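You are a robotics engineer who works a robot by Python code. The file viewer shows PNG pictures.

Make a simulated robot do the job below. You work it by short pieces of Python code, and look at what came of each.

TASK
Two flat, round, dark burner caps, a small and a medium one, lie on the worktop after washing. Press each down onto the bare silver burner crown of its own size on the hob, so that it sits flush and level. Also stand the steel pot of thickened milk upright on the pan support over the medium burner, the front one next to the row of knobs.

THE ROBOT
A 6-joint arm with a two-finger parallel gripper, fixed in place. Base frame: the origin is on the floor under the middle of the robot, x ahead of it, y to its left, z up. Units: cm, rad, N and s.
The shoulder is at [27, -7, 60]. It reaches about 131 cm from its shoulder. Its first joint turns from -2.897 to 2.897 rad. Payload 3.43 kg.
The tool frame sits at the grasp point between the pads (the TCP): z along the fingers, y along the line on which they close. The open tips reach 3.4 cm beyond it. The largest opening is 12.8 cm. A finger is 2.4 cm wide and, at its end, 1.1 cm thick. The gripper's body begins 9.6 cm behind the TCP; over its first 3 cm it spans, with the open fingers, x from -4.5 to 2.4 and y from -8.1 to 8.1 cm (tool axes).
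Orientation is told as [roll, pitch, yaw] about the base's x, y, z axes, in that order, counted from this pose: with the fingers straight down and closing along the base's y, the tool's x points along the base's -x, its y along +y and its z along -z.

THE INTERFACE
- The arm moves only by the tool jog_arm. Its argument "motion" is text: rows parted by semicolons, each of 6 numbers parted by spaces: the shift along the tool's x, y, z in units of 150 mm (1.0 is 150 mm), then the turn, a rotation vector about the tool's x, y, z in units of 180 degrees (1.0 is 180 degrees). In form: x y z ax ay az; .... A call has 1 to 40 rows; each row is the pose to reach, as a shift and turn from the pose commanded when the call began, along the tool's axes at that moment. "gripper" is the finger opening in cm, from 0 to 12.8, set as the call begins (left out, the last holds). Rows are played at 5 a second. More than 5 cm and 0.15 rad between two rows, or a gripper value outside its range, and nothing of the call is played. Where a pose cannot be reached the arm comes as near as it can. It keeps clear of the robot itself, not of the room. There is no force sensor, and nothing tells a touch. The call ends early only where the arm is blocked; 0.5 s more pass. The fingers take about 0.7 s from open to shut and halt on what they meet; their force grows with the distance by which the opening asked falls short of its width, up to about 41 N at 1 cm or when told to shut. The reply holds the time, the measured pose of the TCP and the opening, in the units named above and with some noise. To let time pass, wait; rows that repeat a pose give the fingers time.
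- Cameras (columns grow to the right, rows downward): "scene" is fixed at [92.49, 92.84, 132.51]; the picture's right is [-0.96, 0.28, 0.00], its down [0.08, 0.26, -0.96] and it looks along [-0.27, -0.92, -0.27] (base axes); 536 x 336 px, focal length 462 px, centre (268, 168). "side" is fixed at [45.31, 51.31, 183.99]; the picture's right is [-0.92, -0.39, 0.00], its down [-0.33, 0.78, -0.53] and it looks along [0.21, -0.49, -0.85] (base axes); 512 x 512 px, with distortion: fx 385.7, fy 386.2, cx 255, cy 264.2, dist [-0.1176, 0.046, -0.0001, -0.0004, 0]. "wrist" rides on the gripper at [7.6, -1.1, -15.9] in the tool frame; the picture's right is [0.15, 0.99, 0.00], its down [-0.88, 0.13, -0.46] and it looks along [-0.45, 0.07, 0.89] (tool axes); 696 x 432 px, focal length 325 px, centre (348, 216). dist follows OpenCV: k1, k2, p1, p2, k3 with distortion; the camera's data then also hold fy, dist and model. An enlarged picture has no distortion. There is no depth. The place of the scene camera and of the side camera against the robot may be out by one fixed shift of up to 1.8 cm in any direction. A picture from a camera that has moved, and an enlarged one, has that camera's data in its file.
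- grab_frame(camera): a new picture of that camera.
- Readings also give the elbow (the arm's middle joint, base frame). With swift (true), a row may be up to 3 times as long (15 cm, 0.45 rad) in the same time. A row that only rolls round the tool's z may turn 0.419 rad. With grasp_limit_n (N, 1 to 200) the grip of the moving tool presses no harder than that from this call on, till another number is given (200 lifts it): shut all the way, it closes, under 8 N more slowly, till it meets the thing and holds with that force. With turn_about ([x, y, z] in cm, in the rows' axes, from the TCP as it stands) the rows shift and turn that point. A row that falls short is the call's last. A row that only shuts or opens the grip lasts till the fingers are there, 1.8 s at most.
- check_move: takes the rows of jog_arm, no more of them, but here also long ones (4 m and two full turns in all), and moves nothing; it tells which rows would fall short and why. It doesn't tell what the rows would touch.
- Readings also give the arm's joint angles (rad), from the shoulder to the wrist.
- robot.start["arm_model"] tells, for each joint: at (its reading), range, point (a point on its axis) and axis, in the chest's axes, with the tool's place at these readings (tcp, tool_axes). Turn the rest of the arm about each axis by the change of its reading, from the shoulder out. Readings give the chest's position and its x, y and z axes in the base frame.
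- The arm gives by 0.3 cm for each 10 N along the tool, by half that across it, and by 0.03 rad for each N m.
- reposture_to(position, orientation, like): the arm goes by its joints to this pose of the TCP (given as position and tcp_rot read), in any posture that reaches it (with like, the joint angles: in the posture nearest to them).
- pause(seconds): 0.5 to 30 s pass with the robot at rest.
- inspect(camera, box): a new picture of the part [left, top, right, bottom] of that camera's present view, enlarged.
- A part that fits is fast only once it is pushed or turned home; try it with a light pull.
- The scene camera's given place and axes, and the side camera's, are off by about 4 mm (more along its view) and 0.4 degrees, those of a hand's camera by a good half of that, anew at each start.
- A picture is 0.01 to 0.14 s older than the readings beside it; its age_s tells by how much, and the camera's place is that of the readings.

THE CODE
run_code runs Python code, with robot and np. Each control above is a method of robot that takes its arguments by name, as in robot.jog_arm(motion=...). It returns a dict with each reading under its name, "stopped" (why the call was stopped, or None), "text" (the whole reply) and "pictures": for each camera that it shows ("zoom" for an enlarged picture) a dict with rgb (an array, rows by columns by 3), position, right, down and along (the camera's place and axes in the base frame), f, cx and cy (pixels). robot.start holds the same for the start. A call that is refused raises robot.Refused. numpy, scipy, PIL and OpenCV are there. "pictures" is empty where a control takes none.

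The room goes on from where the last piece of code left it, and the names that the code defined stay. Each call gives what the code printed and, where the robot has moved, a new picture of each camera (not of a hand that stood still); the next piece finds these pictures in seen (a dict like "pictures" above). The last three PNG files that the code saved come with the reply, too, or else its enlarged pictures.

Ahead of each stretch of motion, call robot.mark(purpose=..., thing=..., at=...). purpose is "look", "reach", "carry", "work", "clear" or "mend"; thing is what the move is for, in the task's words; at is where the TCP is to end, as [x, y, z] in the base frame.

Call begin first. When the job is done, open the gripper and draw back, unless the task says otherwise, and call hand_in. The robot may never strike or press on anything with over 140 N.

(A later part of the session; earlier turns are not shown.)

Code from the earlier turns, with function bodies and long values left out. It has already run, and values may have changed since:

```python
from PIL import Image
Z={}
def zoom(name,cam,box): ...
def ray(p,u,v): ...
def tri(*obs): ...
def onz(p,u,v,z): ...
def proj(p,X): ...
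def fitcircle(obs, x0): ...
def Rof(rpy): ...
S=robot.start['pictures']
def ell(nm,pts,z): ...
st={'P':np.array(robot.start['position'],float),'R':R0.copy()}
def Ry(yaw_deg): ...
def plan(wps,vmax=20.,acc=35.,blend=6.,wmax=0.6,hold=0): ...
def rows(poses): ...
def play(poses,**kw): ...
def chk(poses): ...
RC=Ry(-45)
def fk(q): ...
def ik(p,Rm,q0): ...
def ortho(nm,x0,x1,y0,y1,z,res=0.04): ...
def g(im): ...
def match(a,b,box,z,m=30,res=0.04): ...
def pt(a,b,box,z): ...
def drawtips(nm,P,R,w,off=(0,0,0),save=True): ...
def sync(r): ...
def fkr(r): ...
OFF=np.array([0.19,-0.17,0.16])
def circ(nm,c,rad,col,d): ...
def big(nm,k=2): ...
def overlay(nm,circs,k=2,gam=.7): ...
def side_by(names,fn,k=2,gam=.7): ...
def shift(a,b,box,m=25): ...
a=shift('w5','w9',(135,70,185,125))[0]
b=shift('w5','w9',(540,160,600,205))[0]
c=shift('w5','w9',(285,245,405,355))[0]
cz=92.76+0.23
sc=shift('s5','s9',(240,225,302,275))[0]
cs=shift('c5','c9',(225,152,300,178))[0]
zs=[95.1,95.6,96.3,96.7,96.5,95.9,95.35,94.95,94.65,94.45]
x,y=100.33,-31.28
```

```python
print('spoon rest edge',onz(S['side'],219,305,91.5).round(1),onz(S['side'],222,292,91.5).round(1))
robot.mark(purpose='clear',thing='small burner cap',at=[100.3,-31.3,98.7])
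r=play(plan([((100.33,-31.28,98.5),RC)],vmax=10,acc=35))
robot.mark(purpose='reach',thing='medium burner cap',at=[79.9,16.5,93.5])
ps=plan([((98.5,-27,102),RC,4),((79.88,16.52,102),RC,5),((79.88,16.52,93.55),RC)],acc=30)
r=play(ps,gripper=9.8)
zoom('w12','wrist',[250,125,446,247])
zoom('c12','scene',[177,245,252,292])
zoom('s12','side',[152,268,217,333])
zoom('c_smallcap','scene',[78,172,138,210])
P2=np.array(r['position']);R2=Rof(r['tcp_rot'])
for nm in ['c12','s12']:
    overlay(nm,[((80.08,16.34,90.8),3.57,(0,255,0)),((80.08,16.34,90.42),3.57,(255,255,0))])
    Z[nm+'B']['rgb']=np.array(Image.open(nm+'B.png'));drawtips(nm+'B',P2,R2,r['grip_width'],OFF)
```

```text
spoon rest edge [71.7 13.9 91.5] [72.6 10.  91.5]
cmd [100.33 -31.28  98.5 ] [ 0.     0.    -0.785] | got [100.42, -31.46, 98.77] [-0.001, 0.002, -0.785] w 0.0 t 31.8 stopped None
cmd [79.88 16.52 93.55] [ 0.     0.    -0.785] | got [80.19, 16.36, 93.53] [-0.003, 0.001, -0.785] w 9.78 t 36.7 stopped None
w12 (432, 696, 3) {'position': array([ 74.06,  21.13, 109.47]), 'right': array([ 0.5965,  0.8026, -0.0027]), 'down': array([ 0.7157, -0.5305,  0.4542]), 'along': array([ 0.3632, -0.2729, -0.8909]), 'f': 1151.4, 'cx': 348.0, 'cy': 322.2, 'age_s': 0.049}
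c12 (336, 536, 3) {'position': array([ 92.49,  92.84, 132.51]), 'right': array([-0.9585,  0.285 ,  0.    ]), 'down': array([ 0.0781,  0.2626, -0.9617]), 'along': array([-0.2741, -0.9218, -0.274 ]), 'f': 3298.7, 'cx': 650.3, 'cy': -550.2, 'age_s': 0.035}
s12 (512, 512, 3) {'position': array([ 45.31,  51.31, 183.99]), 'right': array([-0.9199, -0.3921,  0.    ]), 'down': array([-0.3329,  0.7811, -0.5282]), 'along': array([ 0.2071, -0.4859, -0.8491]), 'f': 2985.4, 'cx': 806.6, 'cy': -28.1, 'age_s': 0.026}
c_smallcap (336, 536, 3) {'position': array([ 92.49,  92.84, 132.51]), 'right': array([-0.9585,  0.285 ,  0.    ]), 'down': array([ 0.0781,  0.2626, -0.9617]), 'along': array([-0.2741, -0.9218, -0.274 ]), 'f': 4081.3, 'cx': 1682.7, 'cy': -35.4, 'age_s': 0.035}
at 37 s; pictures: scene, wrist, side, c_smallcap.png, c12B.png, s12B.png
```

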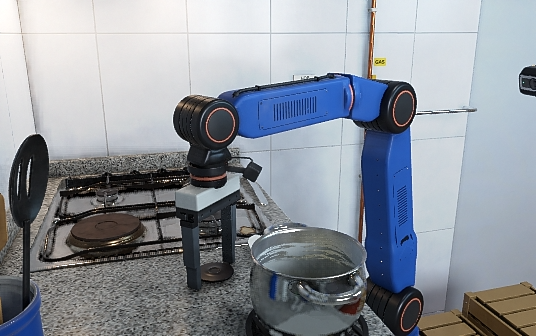

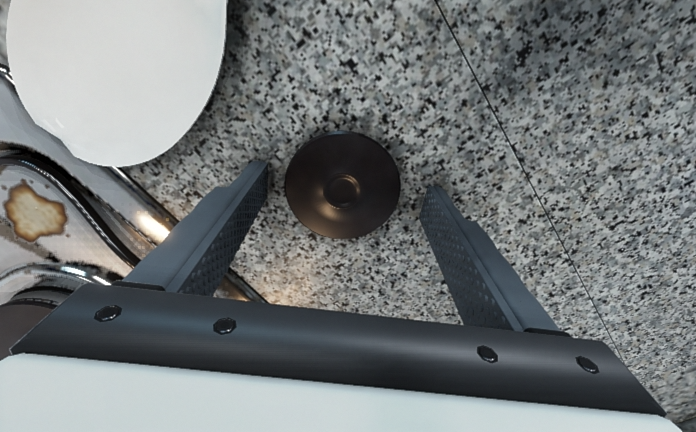

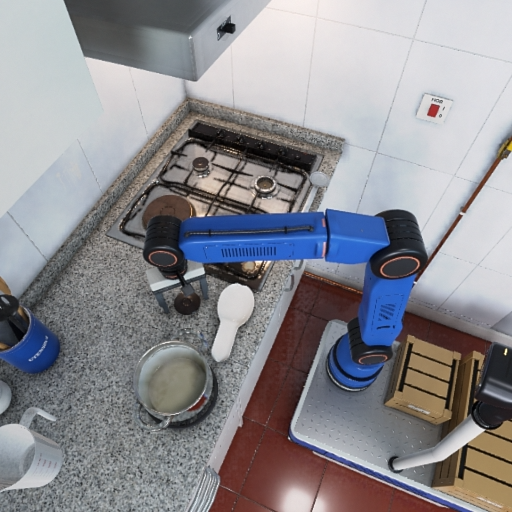

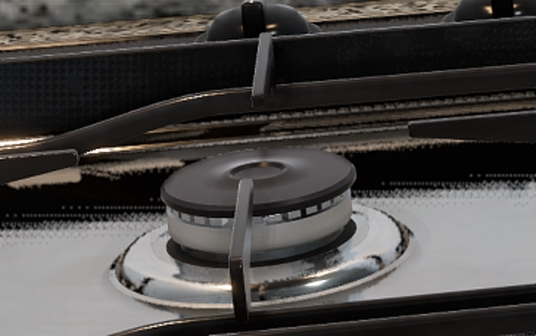

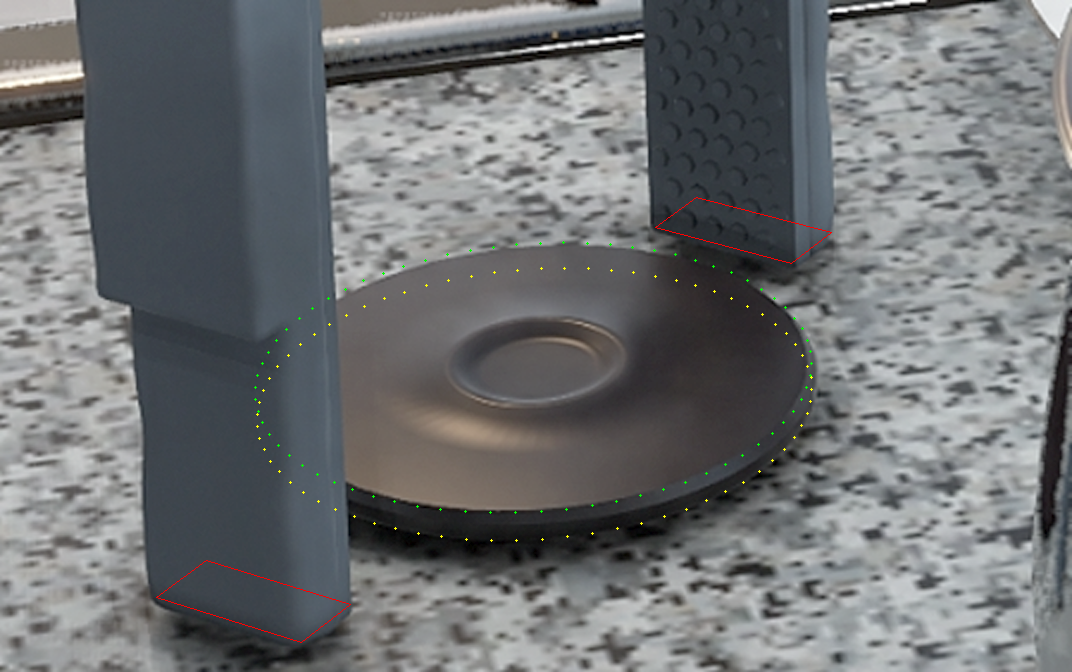

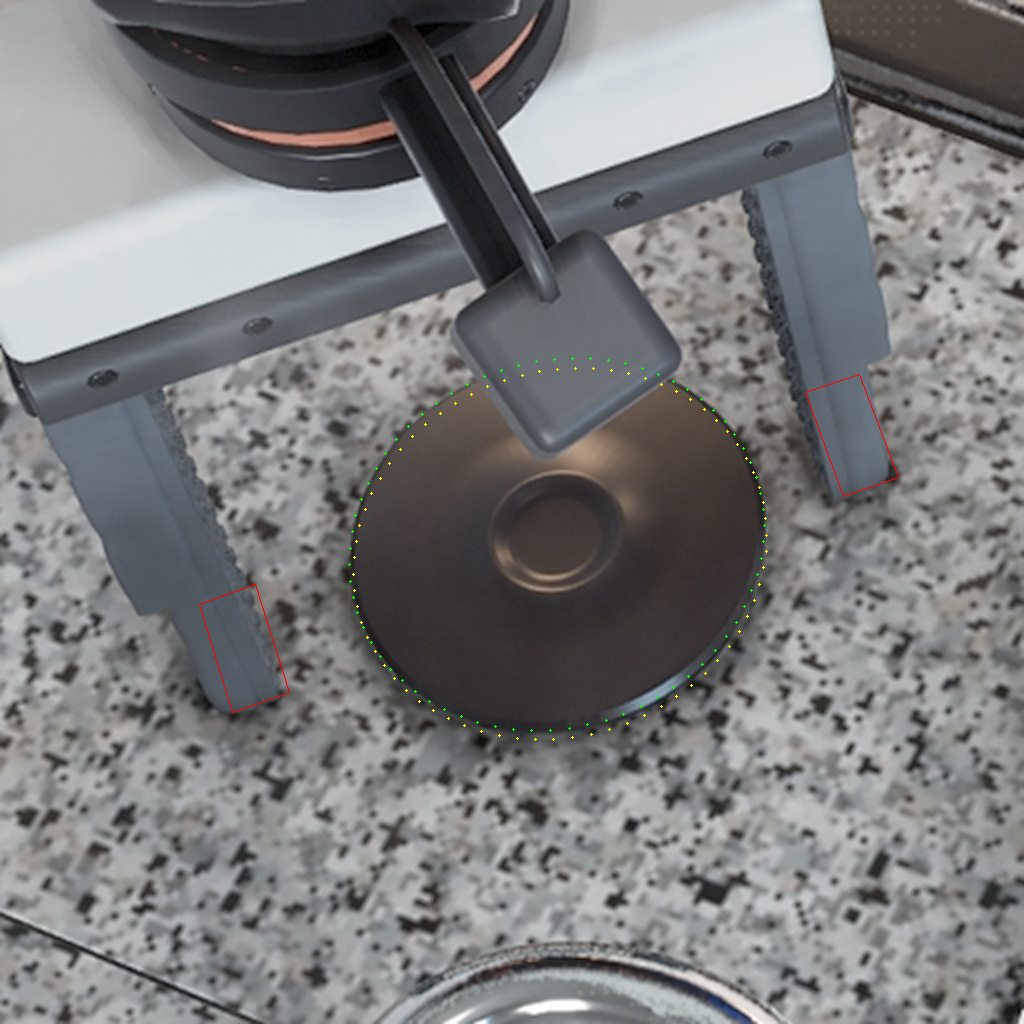

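```python
p=st['P']+np.array([-0.32,0.11,-0.03])
r=play([(p,RC)]*5,gripper=0,grasp_limit_n=35)
zoom('w13','wrist',[250,125,446,247])
zoom('c13','scene',[177,245,252,292])
zoom('c_med0','scene',[166,168,226,206])
```

```text
cmd [79.56 16.63 93.52] [ 0.     0.    -0.785] | got [79.87, 16.43, 93.43] [-0.002, -0.002, -0.786] w 7.11 t 38.1 stopped None
w13 (432, 696, 3) {'position': array([ 73.71,  21.12, 109.6 ]), 'right': array([ 0.596 ,  0.803 , -0.0056]), 'down': array([ 0.7166, -0.5286,  0.4551]), 'along': array([ 0.3625, -0.2752, -0.8904]), 'f': 1151.4, 'cx': 348.0, 'cy': 322.2, 'age_s': 0.046}
c13 (336, 536, 3) {'position': array([ 92.49,  92.84, 132.51]), 'right': array([-0.9585,  0.285 ,  0.    ]), 'down': array([ 0.0781,  0.2626, -0.9617]), 'along': array([-0.2741, -0.9218, -0.274 ]), 'f': 3298.7, 'cx': 650.3, 'cy': -550.2, 'age_s': 0.032}
c_med0 (336, 536, 3) {'position': array([ 92.49,  92.84, 132.51]), 'right': array([-0.9585,  0.285 ,  0.    ]), 'down': array([ 0.0781,  0.2626, -0.9617]), 'along': array([-0.2741, -0.9218, -0.274 ]), 'f': 4081.3, 'cx': 904.6, 'cy': 0.0, 'age_s': 0.032}
at 38 s; pictures: scene, wrist, side, w13.png, c13.png, c_med0.png
```

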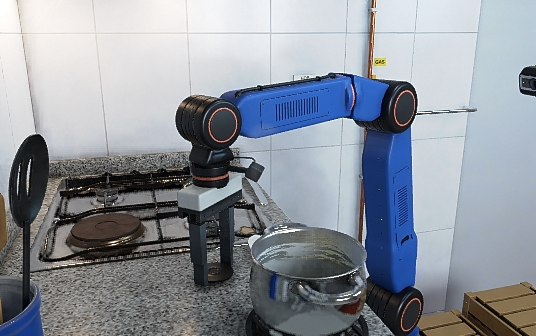

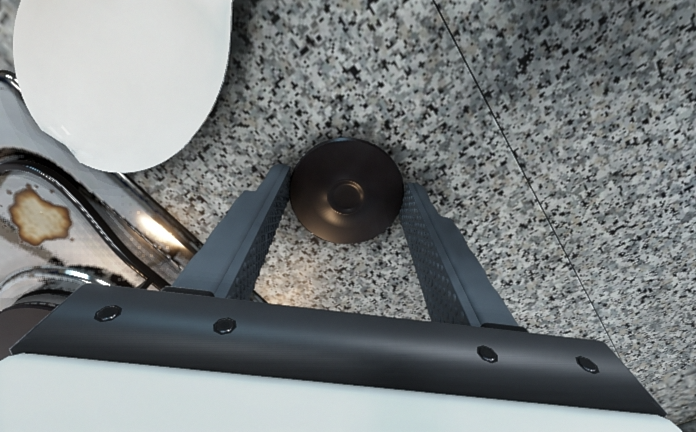

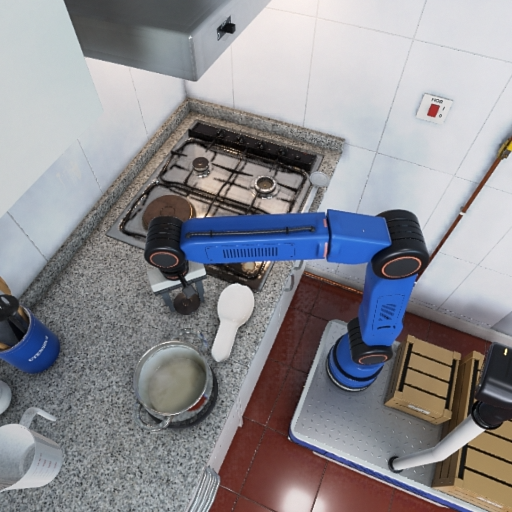

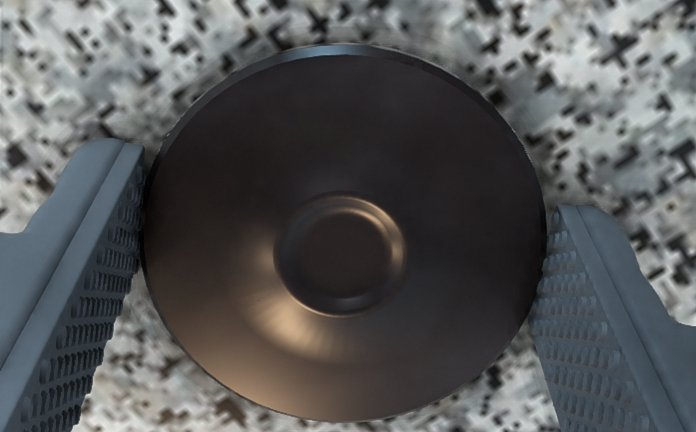

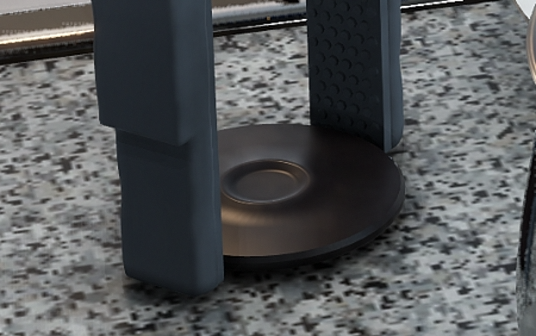

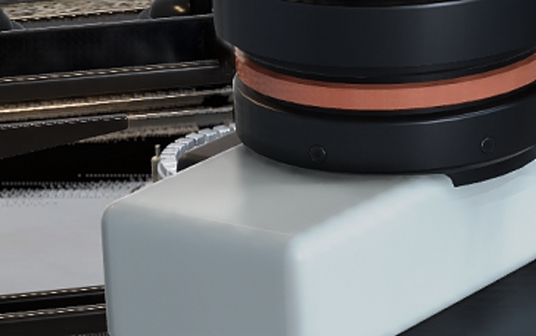

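```python
robot.mark(purpose='carry',thing='medium burner cap',at=[76.6,-31.1,95.1])
ps=plan([((79.56,16.63,102),RC,4.5),((76.28,-31.07,102),RC,4.5),((76.28,-31.07,97.7),RC)],acc=30)
r=play(ps)
zoom('w14','wrist',[230,100,462,244])
zoom('c14','scene',[166,165,226,203])
zoom('s14','side',[238,155,294,211])
```

```text
cmd [ 76.28 -31.07  97.7 ] [ 0.     0.    -0.785] | got [76.25, -31.31, 97.78] [-0.008, 0.0, -0.782] w 0.0 t 42.6 stopped None
w14 (432, 696, 3) {'position': array([ 70.03, -26.53, 113.66]), 'right': array([ 0.5932,  0.8051, -0.0068]), 'down': array([ 0.7186, -0.5257,  0.4554]), 'along': array([ 0.363 , -0.275 , -0.8903]), 'f': 975.5, 'cx': 354.0, 'cy': 348.0, 'age_s': 0.036}
c14 (336, 536, 3) {'position': array([ 92.49,  92.84, 132.51]), 'right': array([-0.9585,  0.285 ,  0.    ]), 'down': array([ 0.0781,  0.2626, -0.9617]), 'along': array([-0.2741, -0.9218, -0.274 ]), 'f': 4081.3, 'cx': 904.6, 'cy': 26.5, 'age_s': 0.022}
s14 (512, 512, 3) {'position': array([ 45.31,  51.31, 183.99]), 'right': array([-0.9199, -0.3921,  0.    ]), 'down': array([-0.3329,  0.7811, -0.5282]), 'along': array([ 0.2071, -0.4859, -0.8491]), 'f': 3468.1, 'cx': 155.8, 'cy': 990.9, 'age_s': 0.046}
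at 43 s; pictures: scene, wrist, side, w14.png, c14.png, s14.png
```

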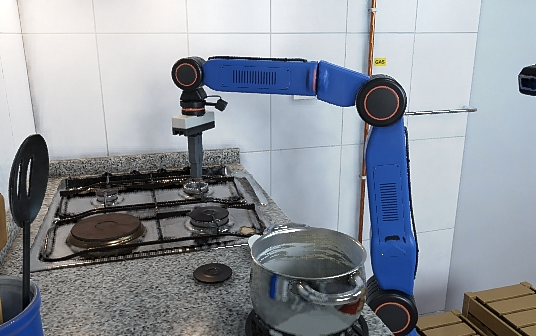

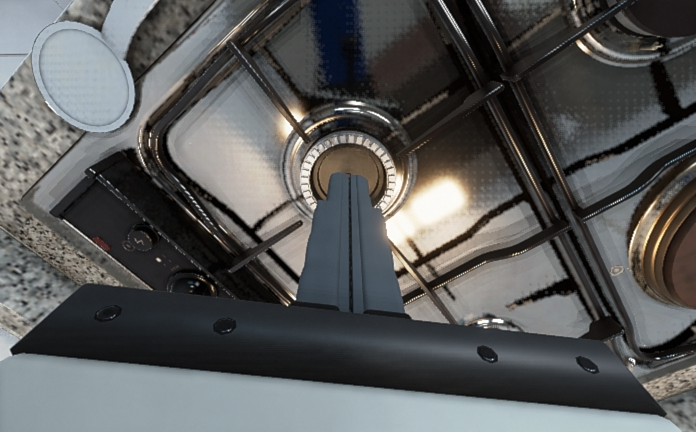

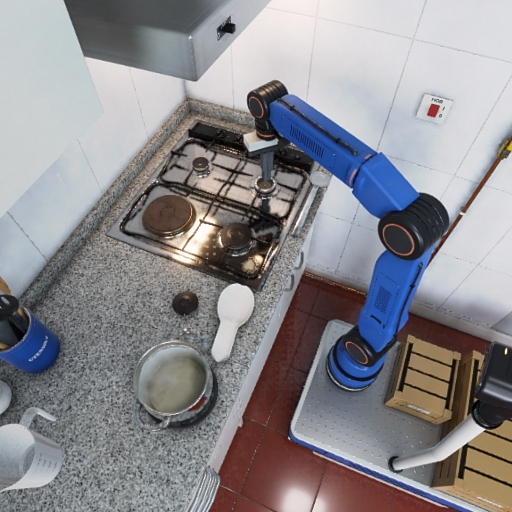

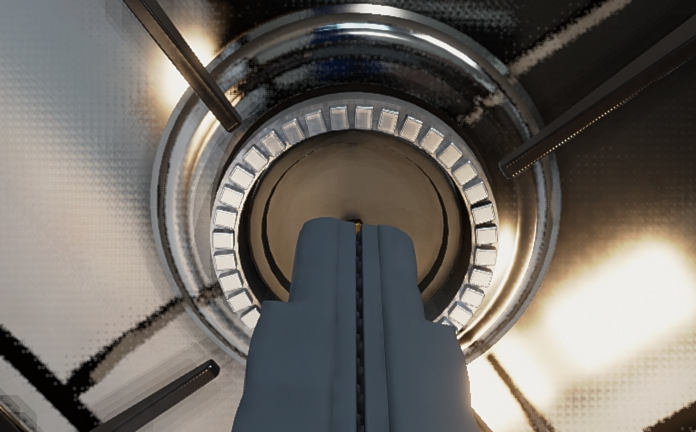

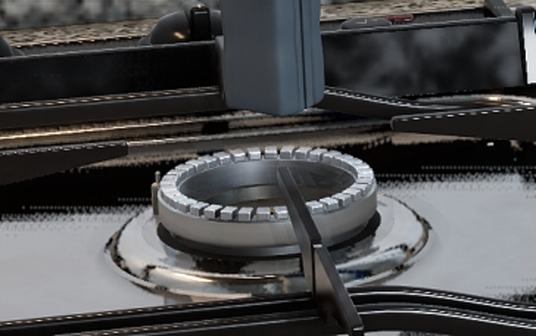

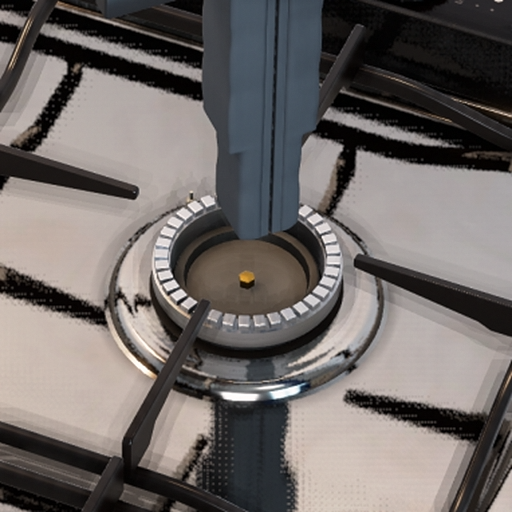

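```python
zoom('c15','scene',[177,245,252,292])
zoom('s15','side',[152,268,217,333])
a=shift('c12','c15',(215,150,325,210),m=40);b=shift('s12','s15',(235,230,320,305),m=40);print(a,b)
print(tri(('c12',268,181),('s12',278,265)),tri(('c15',268+a[0][0],181+a[0][1]),('s15',278+b[0][0],265+b[0][1])))
side_by(['c12','c13','c15'],'cmp.png',k=1.6)
```

```text
c15 (336, 536, 3) {'position': array([ 92.49,  92.84, 132.51]), 'right': array([-0.9585,  0.285 ,  0.    ]), 'down': array([ 0.0781,  0.2626, -0.9617]), 'along': array([-0.2741, -0.9218, -0.274 ]), 'f': 3298.7, 'cx': 650.3, 'cy': -550.2, 'age_s': 0.022}
s15 (512, 512, 3) {'position': array([ 45.31,  51.31, 183.99]), 'right': array([-0.9199, -0.3921,  0.    ]), 'down': array([-0.3329,  0.7811, -0.5282]), 'along': array([ 0.2071, -0.4859, -0.8491]), 'f': 2985.4, 'cx': 806.6, 'cy': -28.1, 'age_s': 0.046}
(array([-12.02,   7.07], dtype=float32), 0.93) (array([-13.07,   2.82], dtype=float32), 0.97)
(array([80.09, 16.24, 90.93]), [0.06, 0.06]) (array([80.46, 16.52, 90.93]), [0.06, 0.06])
at 43 s; pictures: c15.png, s15.png, cmp.png
```

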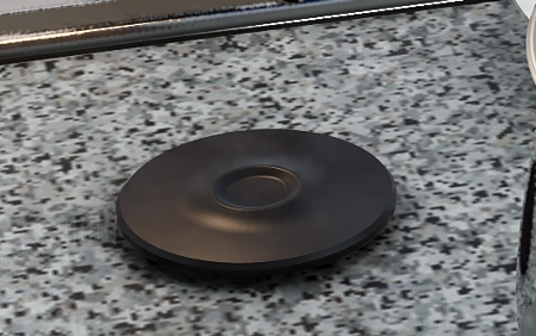

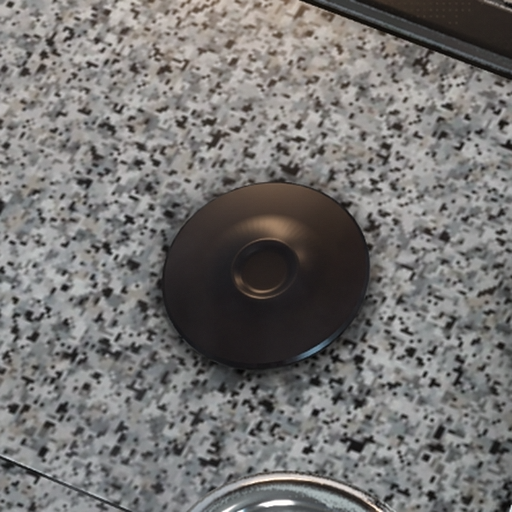

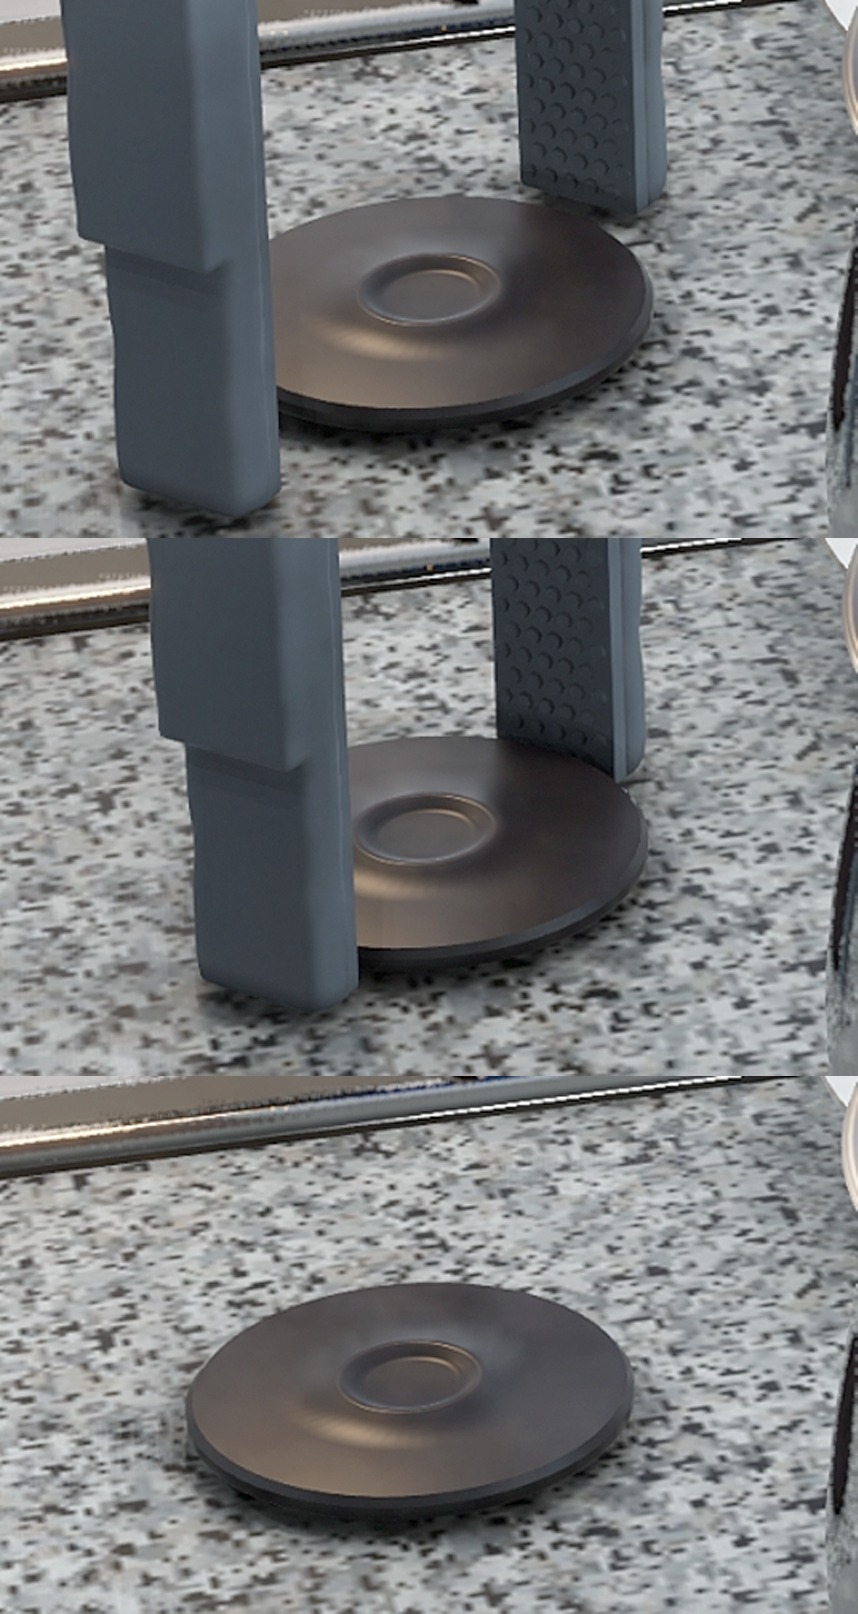

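```python
for nm,P_,w in [('c3',np.array([90.1,11.13,93.45]),5.45),('c13',np.array([79.87,16.43,93.5]),7.11)]:
    n=big(nm);Z[n]['rgb']=(255*(Z[n]['rgb']/255.)**0.6).astype(np.uint8)
    drawtips(n,P_,RC,w,OFF)
print('crown wrist',ell('w14',[(212,240),(497,237),(355,105),(255,147),(455,145),(240,318),(470,312)],92.2), [onz('w14',u,v,93.8).round(2) for u,v in [(233,125),(506,169),(214,368)]])
print('crown fixed',fitcircle([('c14',[(160,187),(374,178),(267,148),(267,213)]),('s14',[(153,258),(340,260),(245,329),(178,308),(315,308),(180,212),(315,214)])],[76,-30,92,3.4]))
```

```text
crown wrist (array([ 76.64, -31.58,   3.31]), np.float64(0.05)) [array([ 72.53, -31.62,  93.8 ]), array([ 76.62, -27.61,  93.8 ]), array([ 76.63, -35.59,  93.8 ])]
crown fixed (array([ 76.75, -30.7 ,  92.45,   3.35]), np.float64(0.05))
at 43 s; pictures: c3B.png, c13B.png
```

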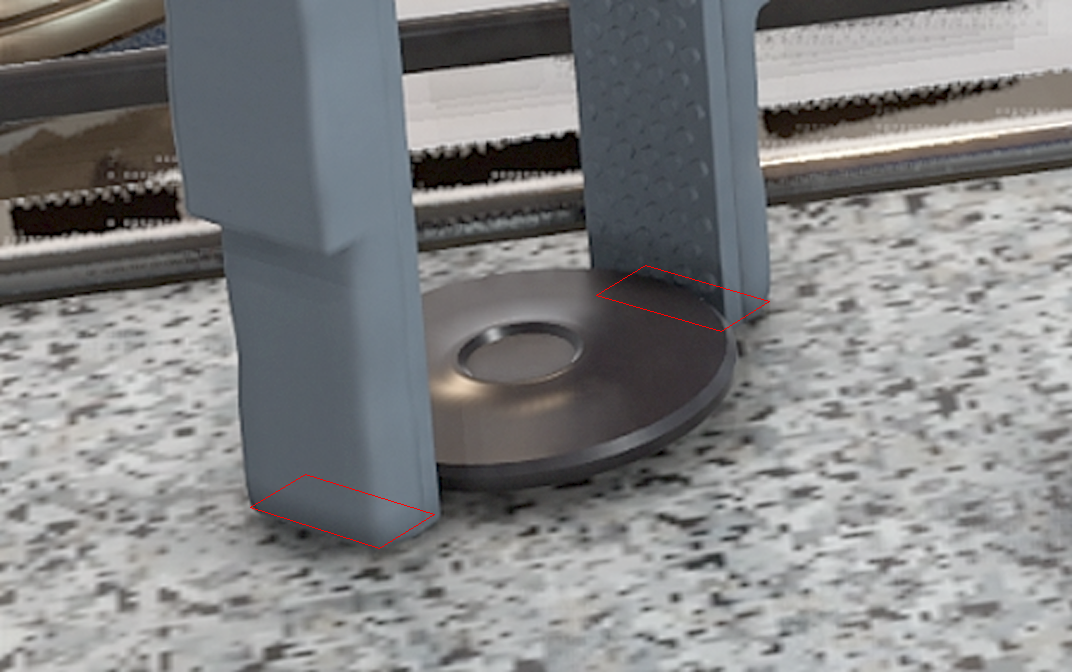

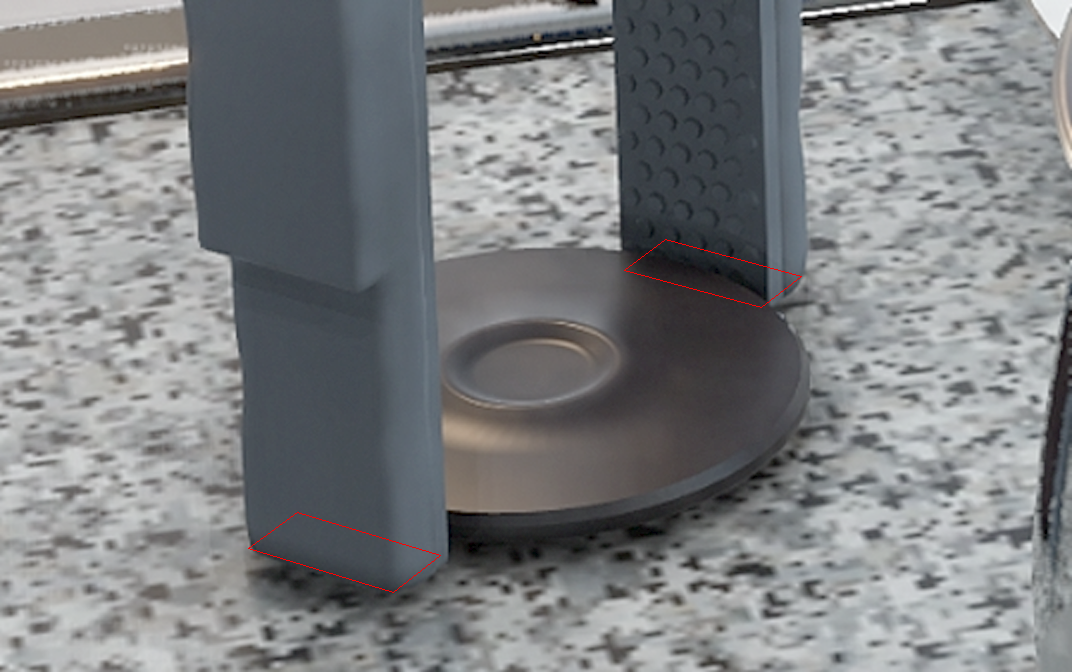

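```python
robot.mark(purpose='mend',thing='medium burner cap',at=[80.2,16.7,93.35])
ps=plan([((76.28,-31.07,102),RC,4),((79.88,16.87,102),RC,5),((79.88,16.87,93.32),RC)],acc=30)
r=play(ps,gripper=9.5,grasp_limit_n=200)
zoom('w16','wrist',[250,125,446,247])
zoom('c16','scene',[177,245,252,292])
zoom('s16','side',[152,268,217,333])
P2=np.array(r['position']);R2=Rof(r['tcp_rot'])
for nm in ['c16','s16']:
    n=big(nm);Z[n]['rgb']=(255*(Z[n]['rgb']/255.)**0.6).astype(np.uint8);drawtips(n,P2,R2,r['grip_width'],OFF)
print('finger moved',shift('c12','c16',(70,250,178,328),m=8), shift('c12','c16',(325,70,420,135),m=20))
```

```text
cmd [79.88 16.87 93.32] [ 0.     0.    -0.785] | got [79.95, 16.79, 93.43] [-0.005, -0.003, -0.782] w 9.51 t 46.5 stopped None
w16 (432, 696, 3) {'position': array([ 73.77,  21.28, 109.35]), 'right': array([ 0.5936,  0.8048, -0.0047]), 'down': array([ 0.7173, -0.5264,  0.4566]), 'along': array([ 0.365 , -0.2744, -0.8897]), 'f': 1151.4, 'cx': 348.0, 'cy': 322.2, 'age_s': 0.027}
c16 (336, 536, 3) {'position': array([ 92.49,  92.84, 132.51]), 'right': array([-0.9585,  0.285 ,  0.    ]), 'down': array([ 0.0781,  0.2626, -0.9617]), 'along': array([-0.2741, -0.9218, -0.274 ]), 'f': 3298.7, 'cx': 650.3, 'cy': -550.2, 'age_s': 0.047}
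s16 (512, 512, 3) {'position': array([ 45.31,  51.31, 183.99]), 'right': array([-0.9199, -0.3921,  0.    ]), 'down': array([-0.3329,  0.7811, -0.5282]), 'along': array([ 0.2071, -0.4859, -0.8491]), 'f': 2985.4, 'cx': 806.6, 'cy': -28.1, 'age_s': 0.037}
finger moved (array([-0.78, -0.38], dtype=float32), 0.17) (array([6.08, 9.49], dtype=float32), 0.73)
at 47 s; pictures: scene, wrist, side, s16.png, c16B.png, s16B.png
```

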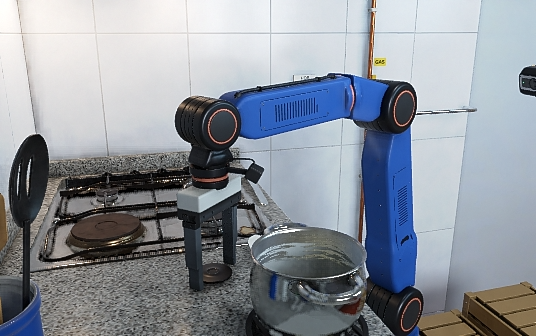

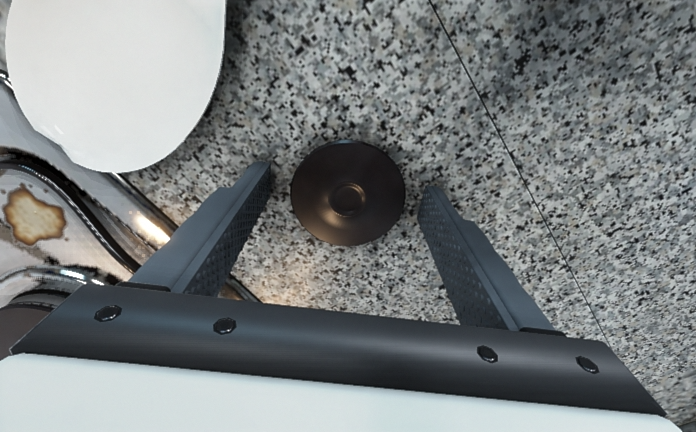

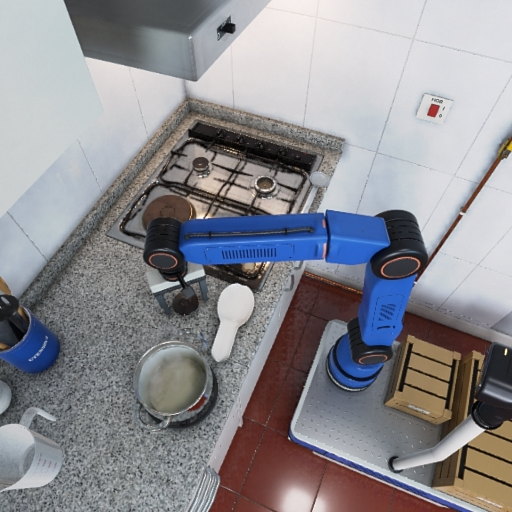

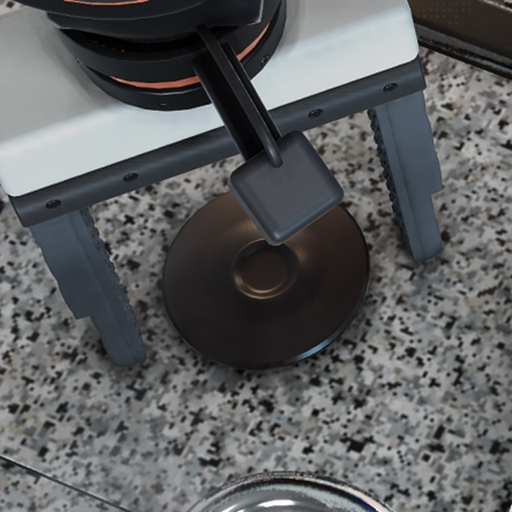

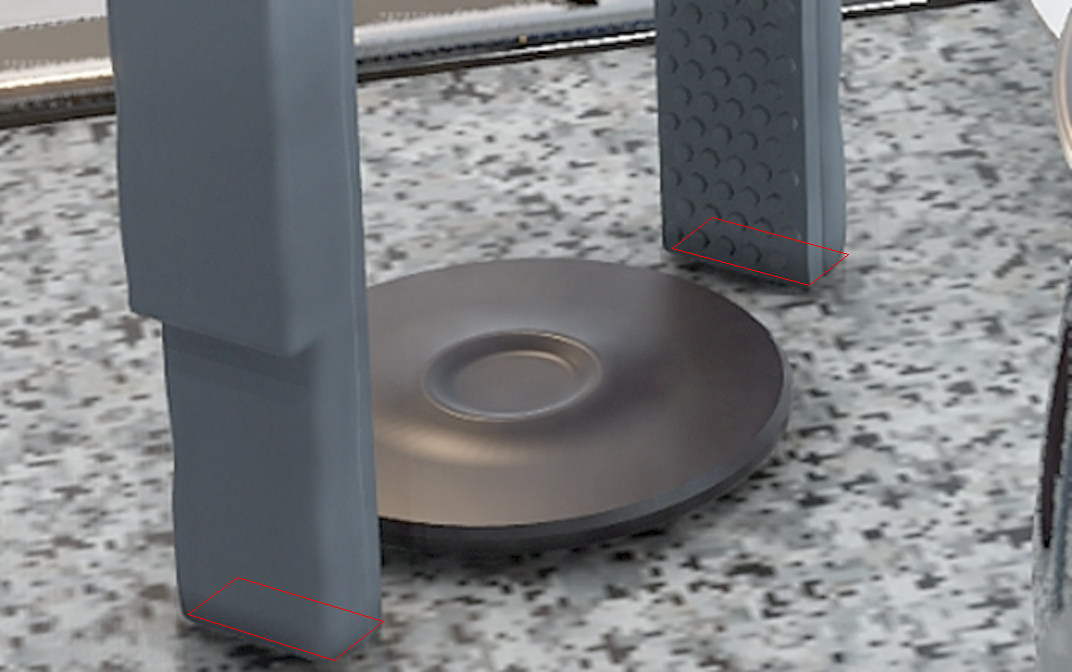

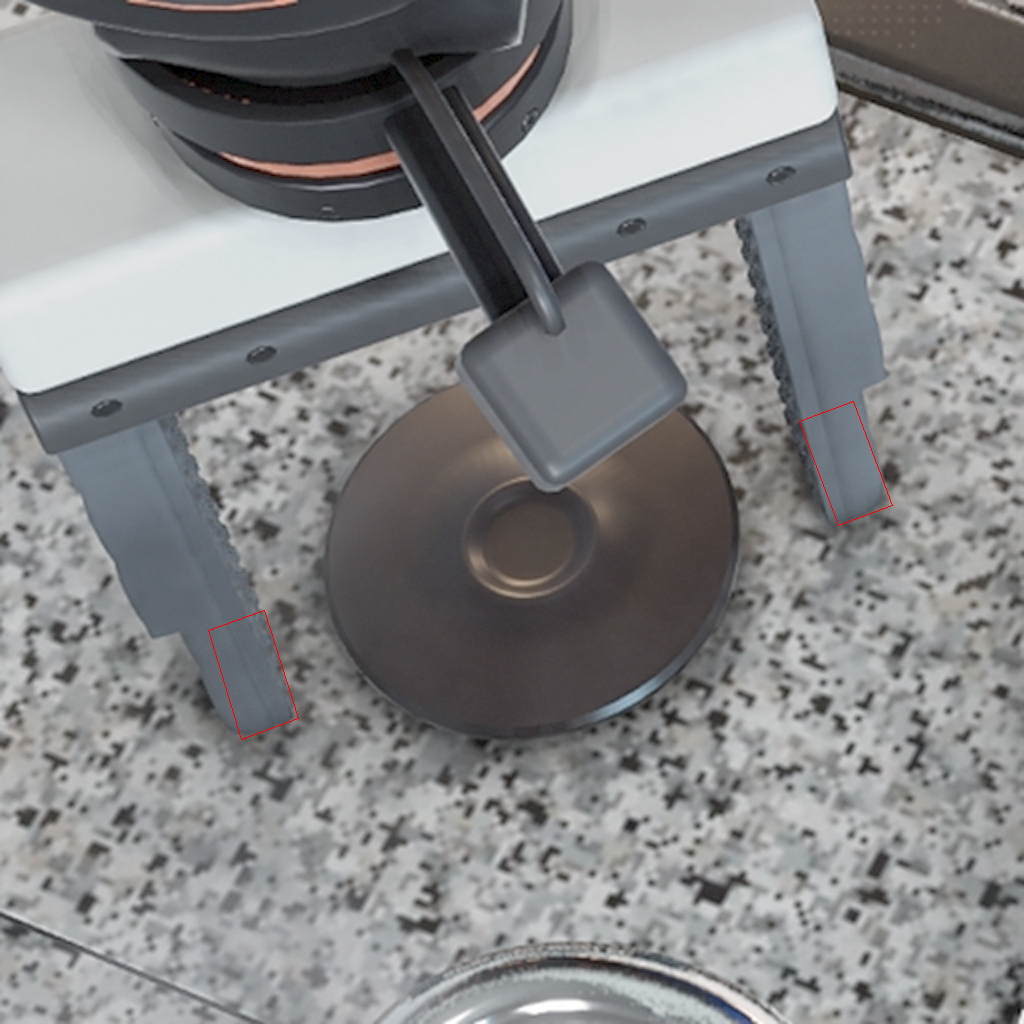

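```python
p=st['P']+np.array([0.22,-0.06,0.03])
r=play([(p,RC)]*6,gripper=0,grasp_limit_n=20)
zoom('w17','wrist',[250,125,446,247])
robot.mark(purpose='carry',thing='medium burner cap',at=[76.6,-31.3,95.1])
r=play([(p+[0,0,dz],RC) for dz in (0.15,0.5,1.1,1.9,2.5)])
zoom('w18','wrist',[250,125,446,247])
zoom('c18','scene',[177,235,252,282])
print(shift('w17','w18',(270,190,415,325)))
```

```text
cmd [80.1  16.81 93.35] [ 0.     0.    -0.785] | got [80.11, 16.65, 93.39] [-0.001, 0.002, -0.787] w 7.11 t 48.0 stopped None
w17 (432, 696, 3) {'position': array([ 73.99,  21.28, 109.49]), 'right': array([5.959e-01, 8.030e-01, 3.000e-04]), 'down': array([ 0.7154, -0.5311,  0.454 ]), 'along': array([ 0.3647, -0.2704, -0.891 ]), 'f': 1151.4, 'cx': 348.0, 'cy': 322.2, 'age_s': 0.024}
cmd [80.1  16.81 95.85] [ 0.     0.    -0.785] | got [80.24, 16.59, 95.92] [-0.001, 0.004, -0.787] w 7.1 t 50.0 stopped None
w18 (432, 696, 3) {'position': array([ 74.07,  21.09, 111.85]), 'right': array([0.597 , 0.8023, 0.0024]), 'down': array([ 0.7147, -0.5332,  0.4527]), 'along': array([ 0.3645, -0.2685, -0.8916]), 'f': 1151.4, 'cx': 348.0, 'cy': 322.2, 'age_s': 0.053}
c18 (336, 536, 3) {'position': array([ 92.49,  92.84, 132.51]), 'right': array([-0.9585,  0.285 ,  0.    ]), 'down': array([ 0.0781,  0.2626, -0.9617]), 'along': array([-0.2741, -0.9218, -0.274 ]), 'f': 3298.7, 'cx': 650.3, 'cy': -478.8, 'age_s': 0.039}
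(array([-0.23,  0.12], dtype=float32), 0.99)
at 50 s; pictures: scene, wrist, side, w17.png, w18.png, c18.png
```

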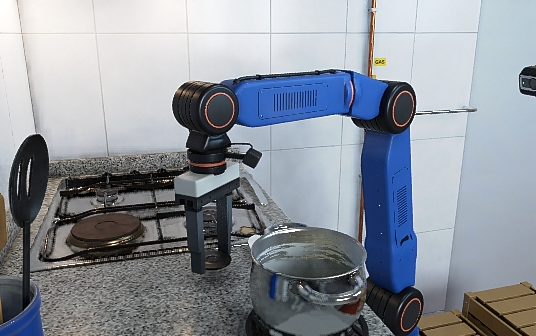

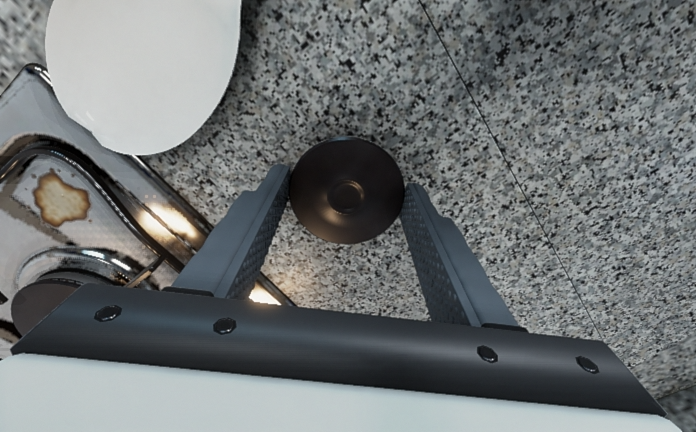

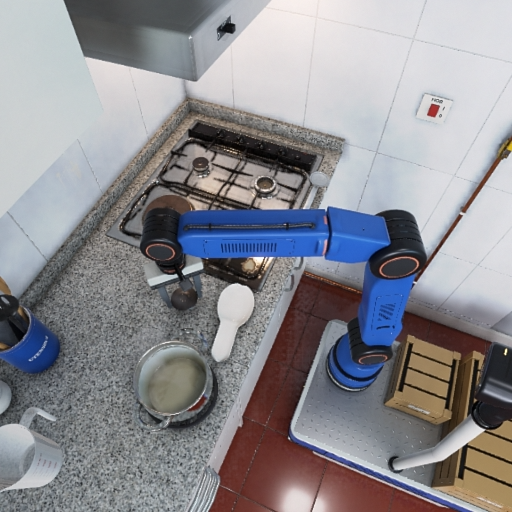

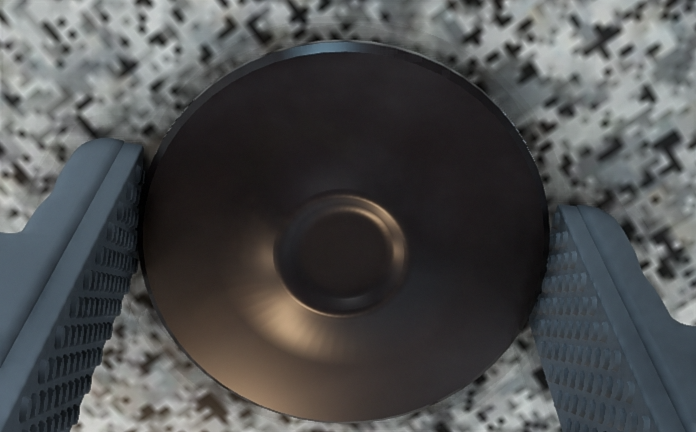

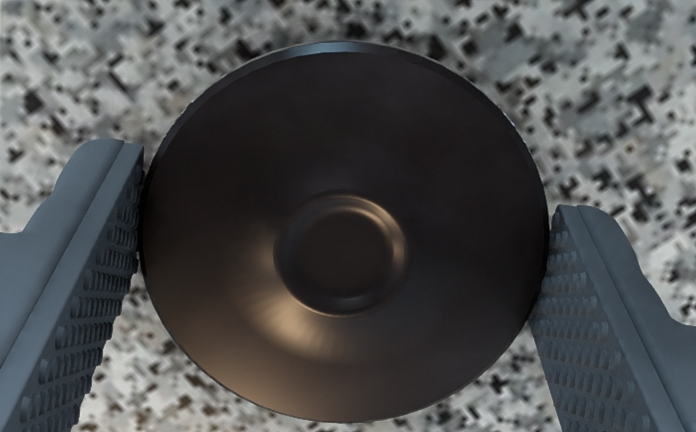

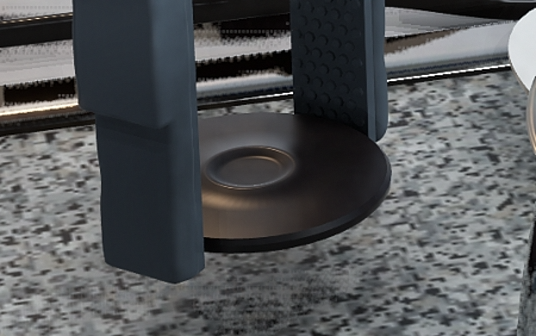

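```python
pw=dict(Z['w18']);pw.update({k:Z['w14'][k] for k in ('position','right','down','along')})
cw=onz(pw,342,254,97.78-3.4+0.88);d=np.array([76.63,-31.60])-cw[:2];print(cw,d)
x,y=76.28+d[0],-31.07+d[1]
ps=plan([((80.1,16.81,101.5),RC,3),((x,y,101.5),RC,4),((x,y,97.7),RC)],vmax=17,acc=25)
r=play(ps)
zoom('w19','wrist',[230,100,462,244])
zoom('c19','scene',[166,165,226,203])
zoom('s19','side',[238,155,294,211])
```

```text
[ 76.39599581 -31.50607455  95.26      ] [ 0.23400419 -0.09392545]
cmd [ 76.51 -31.16  97.7 ] [ 0.     0.    -0.785] | got [76.37, -31.22, 97.93] [-0.001, 0.004, -0.787] w 7.1 t 54.9 stopped None
w19 (432, 696, 3) {'position': array([ 70.37, -26.71, 113.91]), 'right': array([5.961e-01, 8.029e-01, 2.000e-04]), 'down': array([ 0.7162, -0.5318,  0.4519]), 'along': array([ 0.3629, -0.2692, -0.892 ]), 'f': 975.5, 'cx': 354.0, 'cy': 348.0, 'age_s': 0.042}
c19 (336, 536, 3) {'position': array([ 92.49,  92.84, 132.51]), 'right': array([-0.9585,  0.285 ,  0.    ]), 'down': array([ 0.0781,  0.2626, -0.9617]), 'along': array([-0.2741, -0.9218, -0.274 ]), 'f': 4081.3, 'cx': 904.6, 'cy': 26.5, 'age_s': 0.028}
s19 (512, 512, 3) {'position': array([ 45.31,  51.31, 183.99]), 'right': array([-0.9199, -0.3921,  0.    ]), 'down': array([-0.3329,  0.7811, -0.5282]), 'along': array([ 0.2071, -0.4859, -0.8491]), 'f': 3468.1, 'cx': 155.8, 'cy': 990.9, 'age_s': 0.052}
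at 55 s; pictures: scene, wrist, side, w19.png, c19.png, s19.png
```

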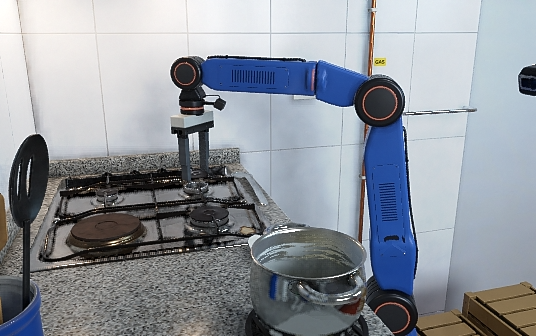

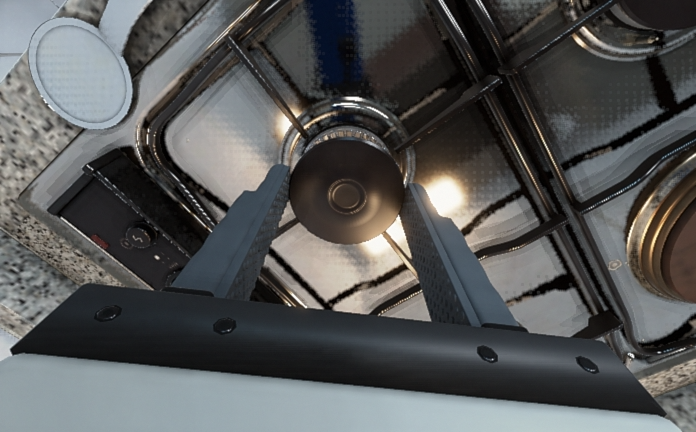

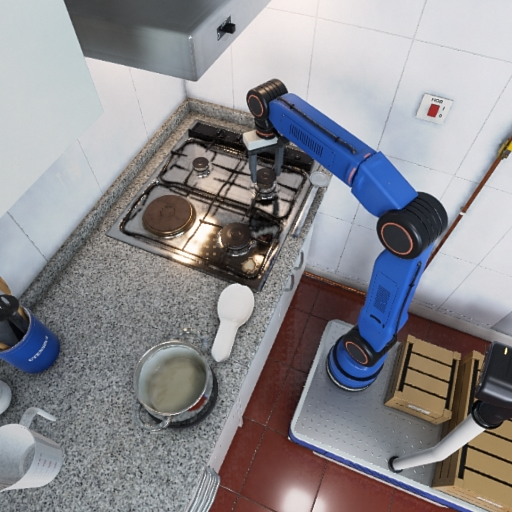

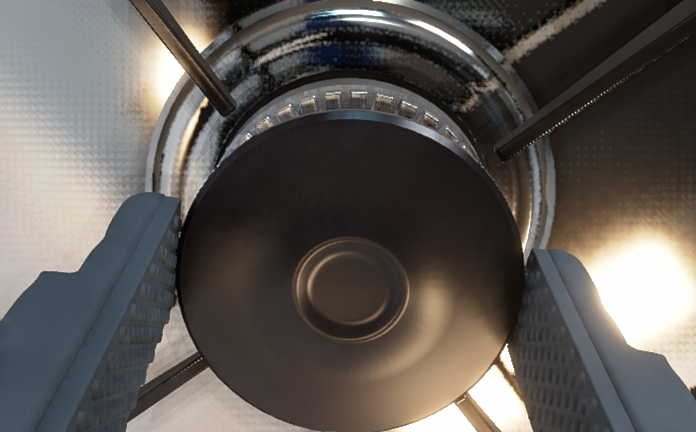

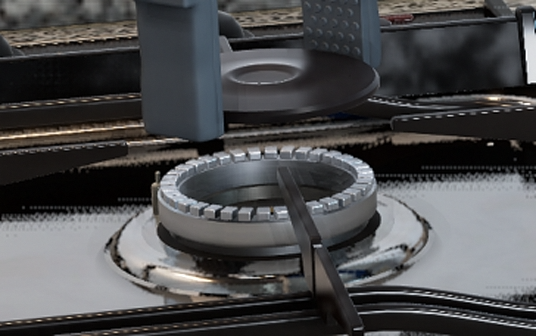

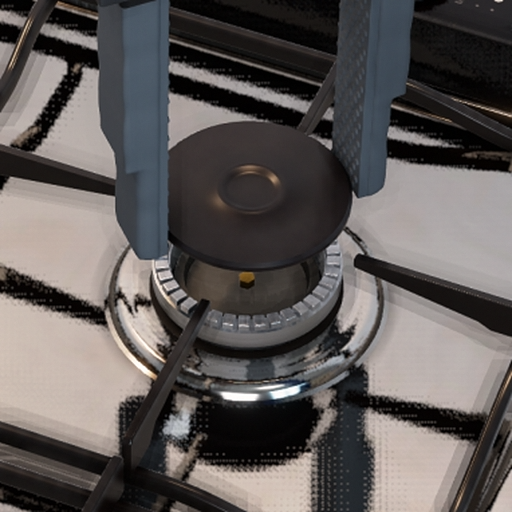

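```python
cc=tri(('c19',262,73),('s19',250,188));print(cc);cc=cc[0]
a=shift('w14','w19',(195,80,245,135))[0];b=shift('w14','w19',(495,140,550,182))[0];print(a,b)
cw=onz('w19',351,289,97.9-3.4+0.88);print('cap',cw.round(2),'tips',onz('w19',233+a[0],125+a[1],93.8).round(2),onz('w19',506+b[0],169+b[1],93.8).round(2))
C=[((76.78,-30.8,92.38),3.37,(255,0,0)),(cc-[0,0,.25],3.58,(0,255,0)),(cc-[0,0,.58],3.58,(255,255,0)),(cc,1.0,(0,255,0))]
overlay('c19',C);overlay('s19',C)
overlay('w19',[(cw,1.0,(0,255,0)),(cw-[0,0,.27],3.58,(0,255,0)),((cw[0],cw[1],92.2),3.31,(255,0,0))])
```

```text
(array([ 76.76, -30.8 ,  95.92]), [0.05, 0.05])
[ 5.64 -1.45] [ -5.87 -16.  ]
cap [ 76.77 -31.54  95.38] tips [ 72.95 -31.59  93.8 ] [ 76.7  -27.58  93.8 ]
at 55 s; pictures: c19B.png, s19B.png, w19B.png
```

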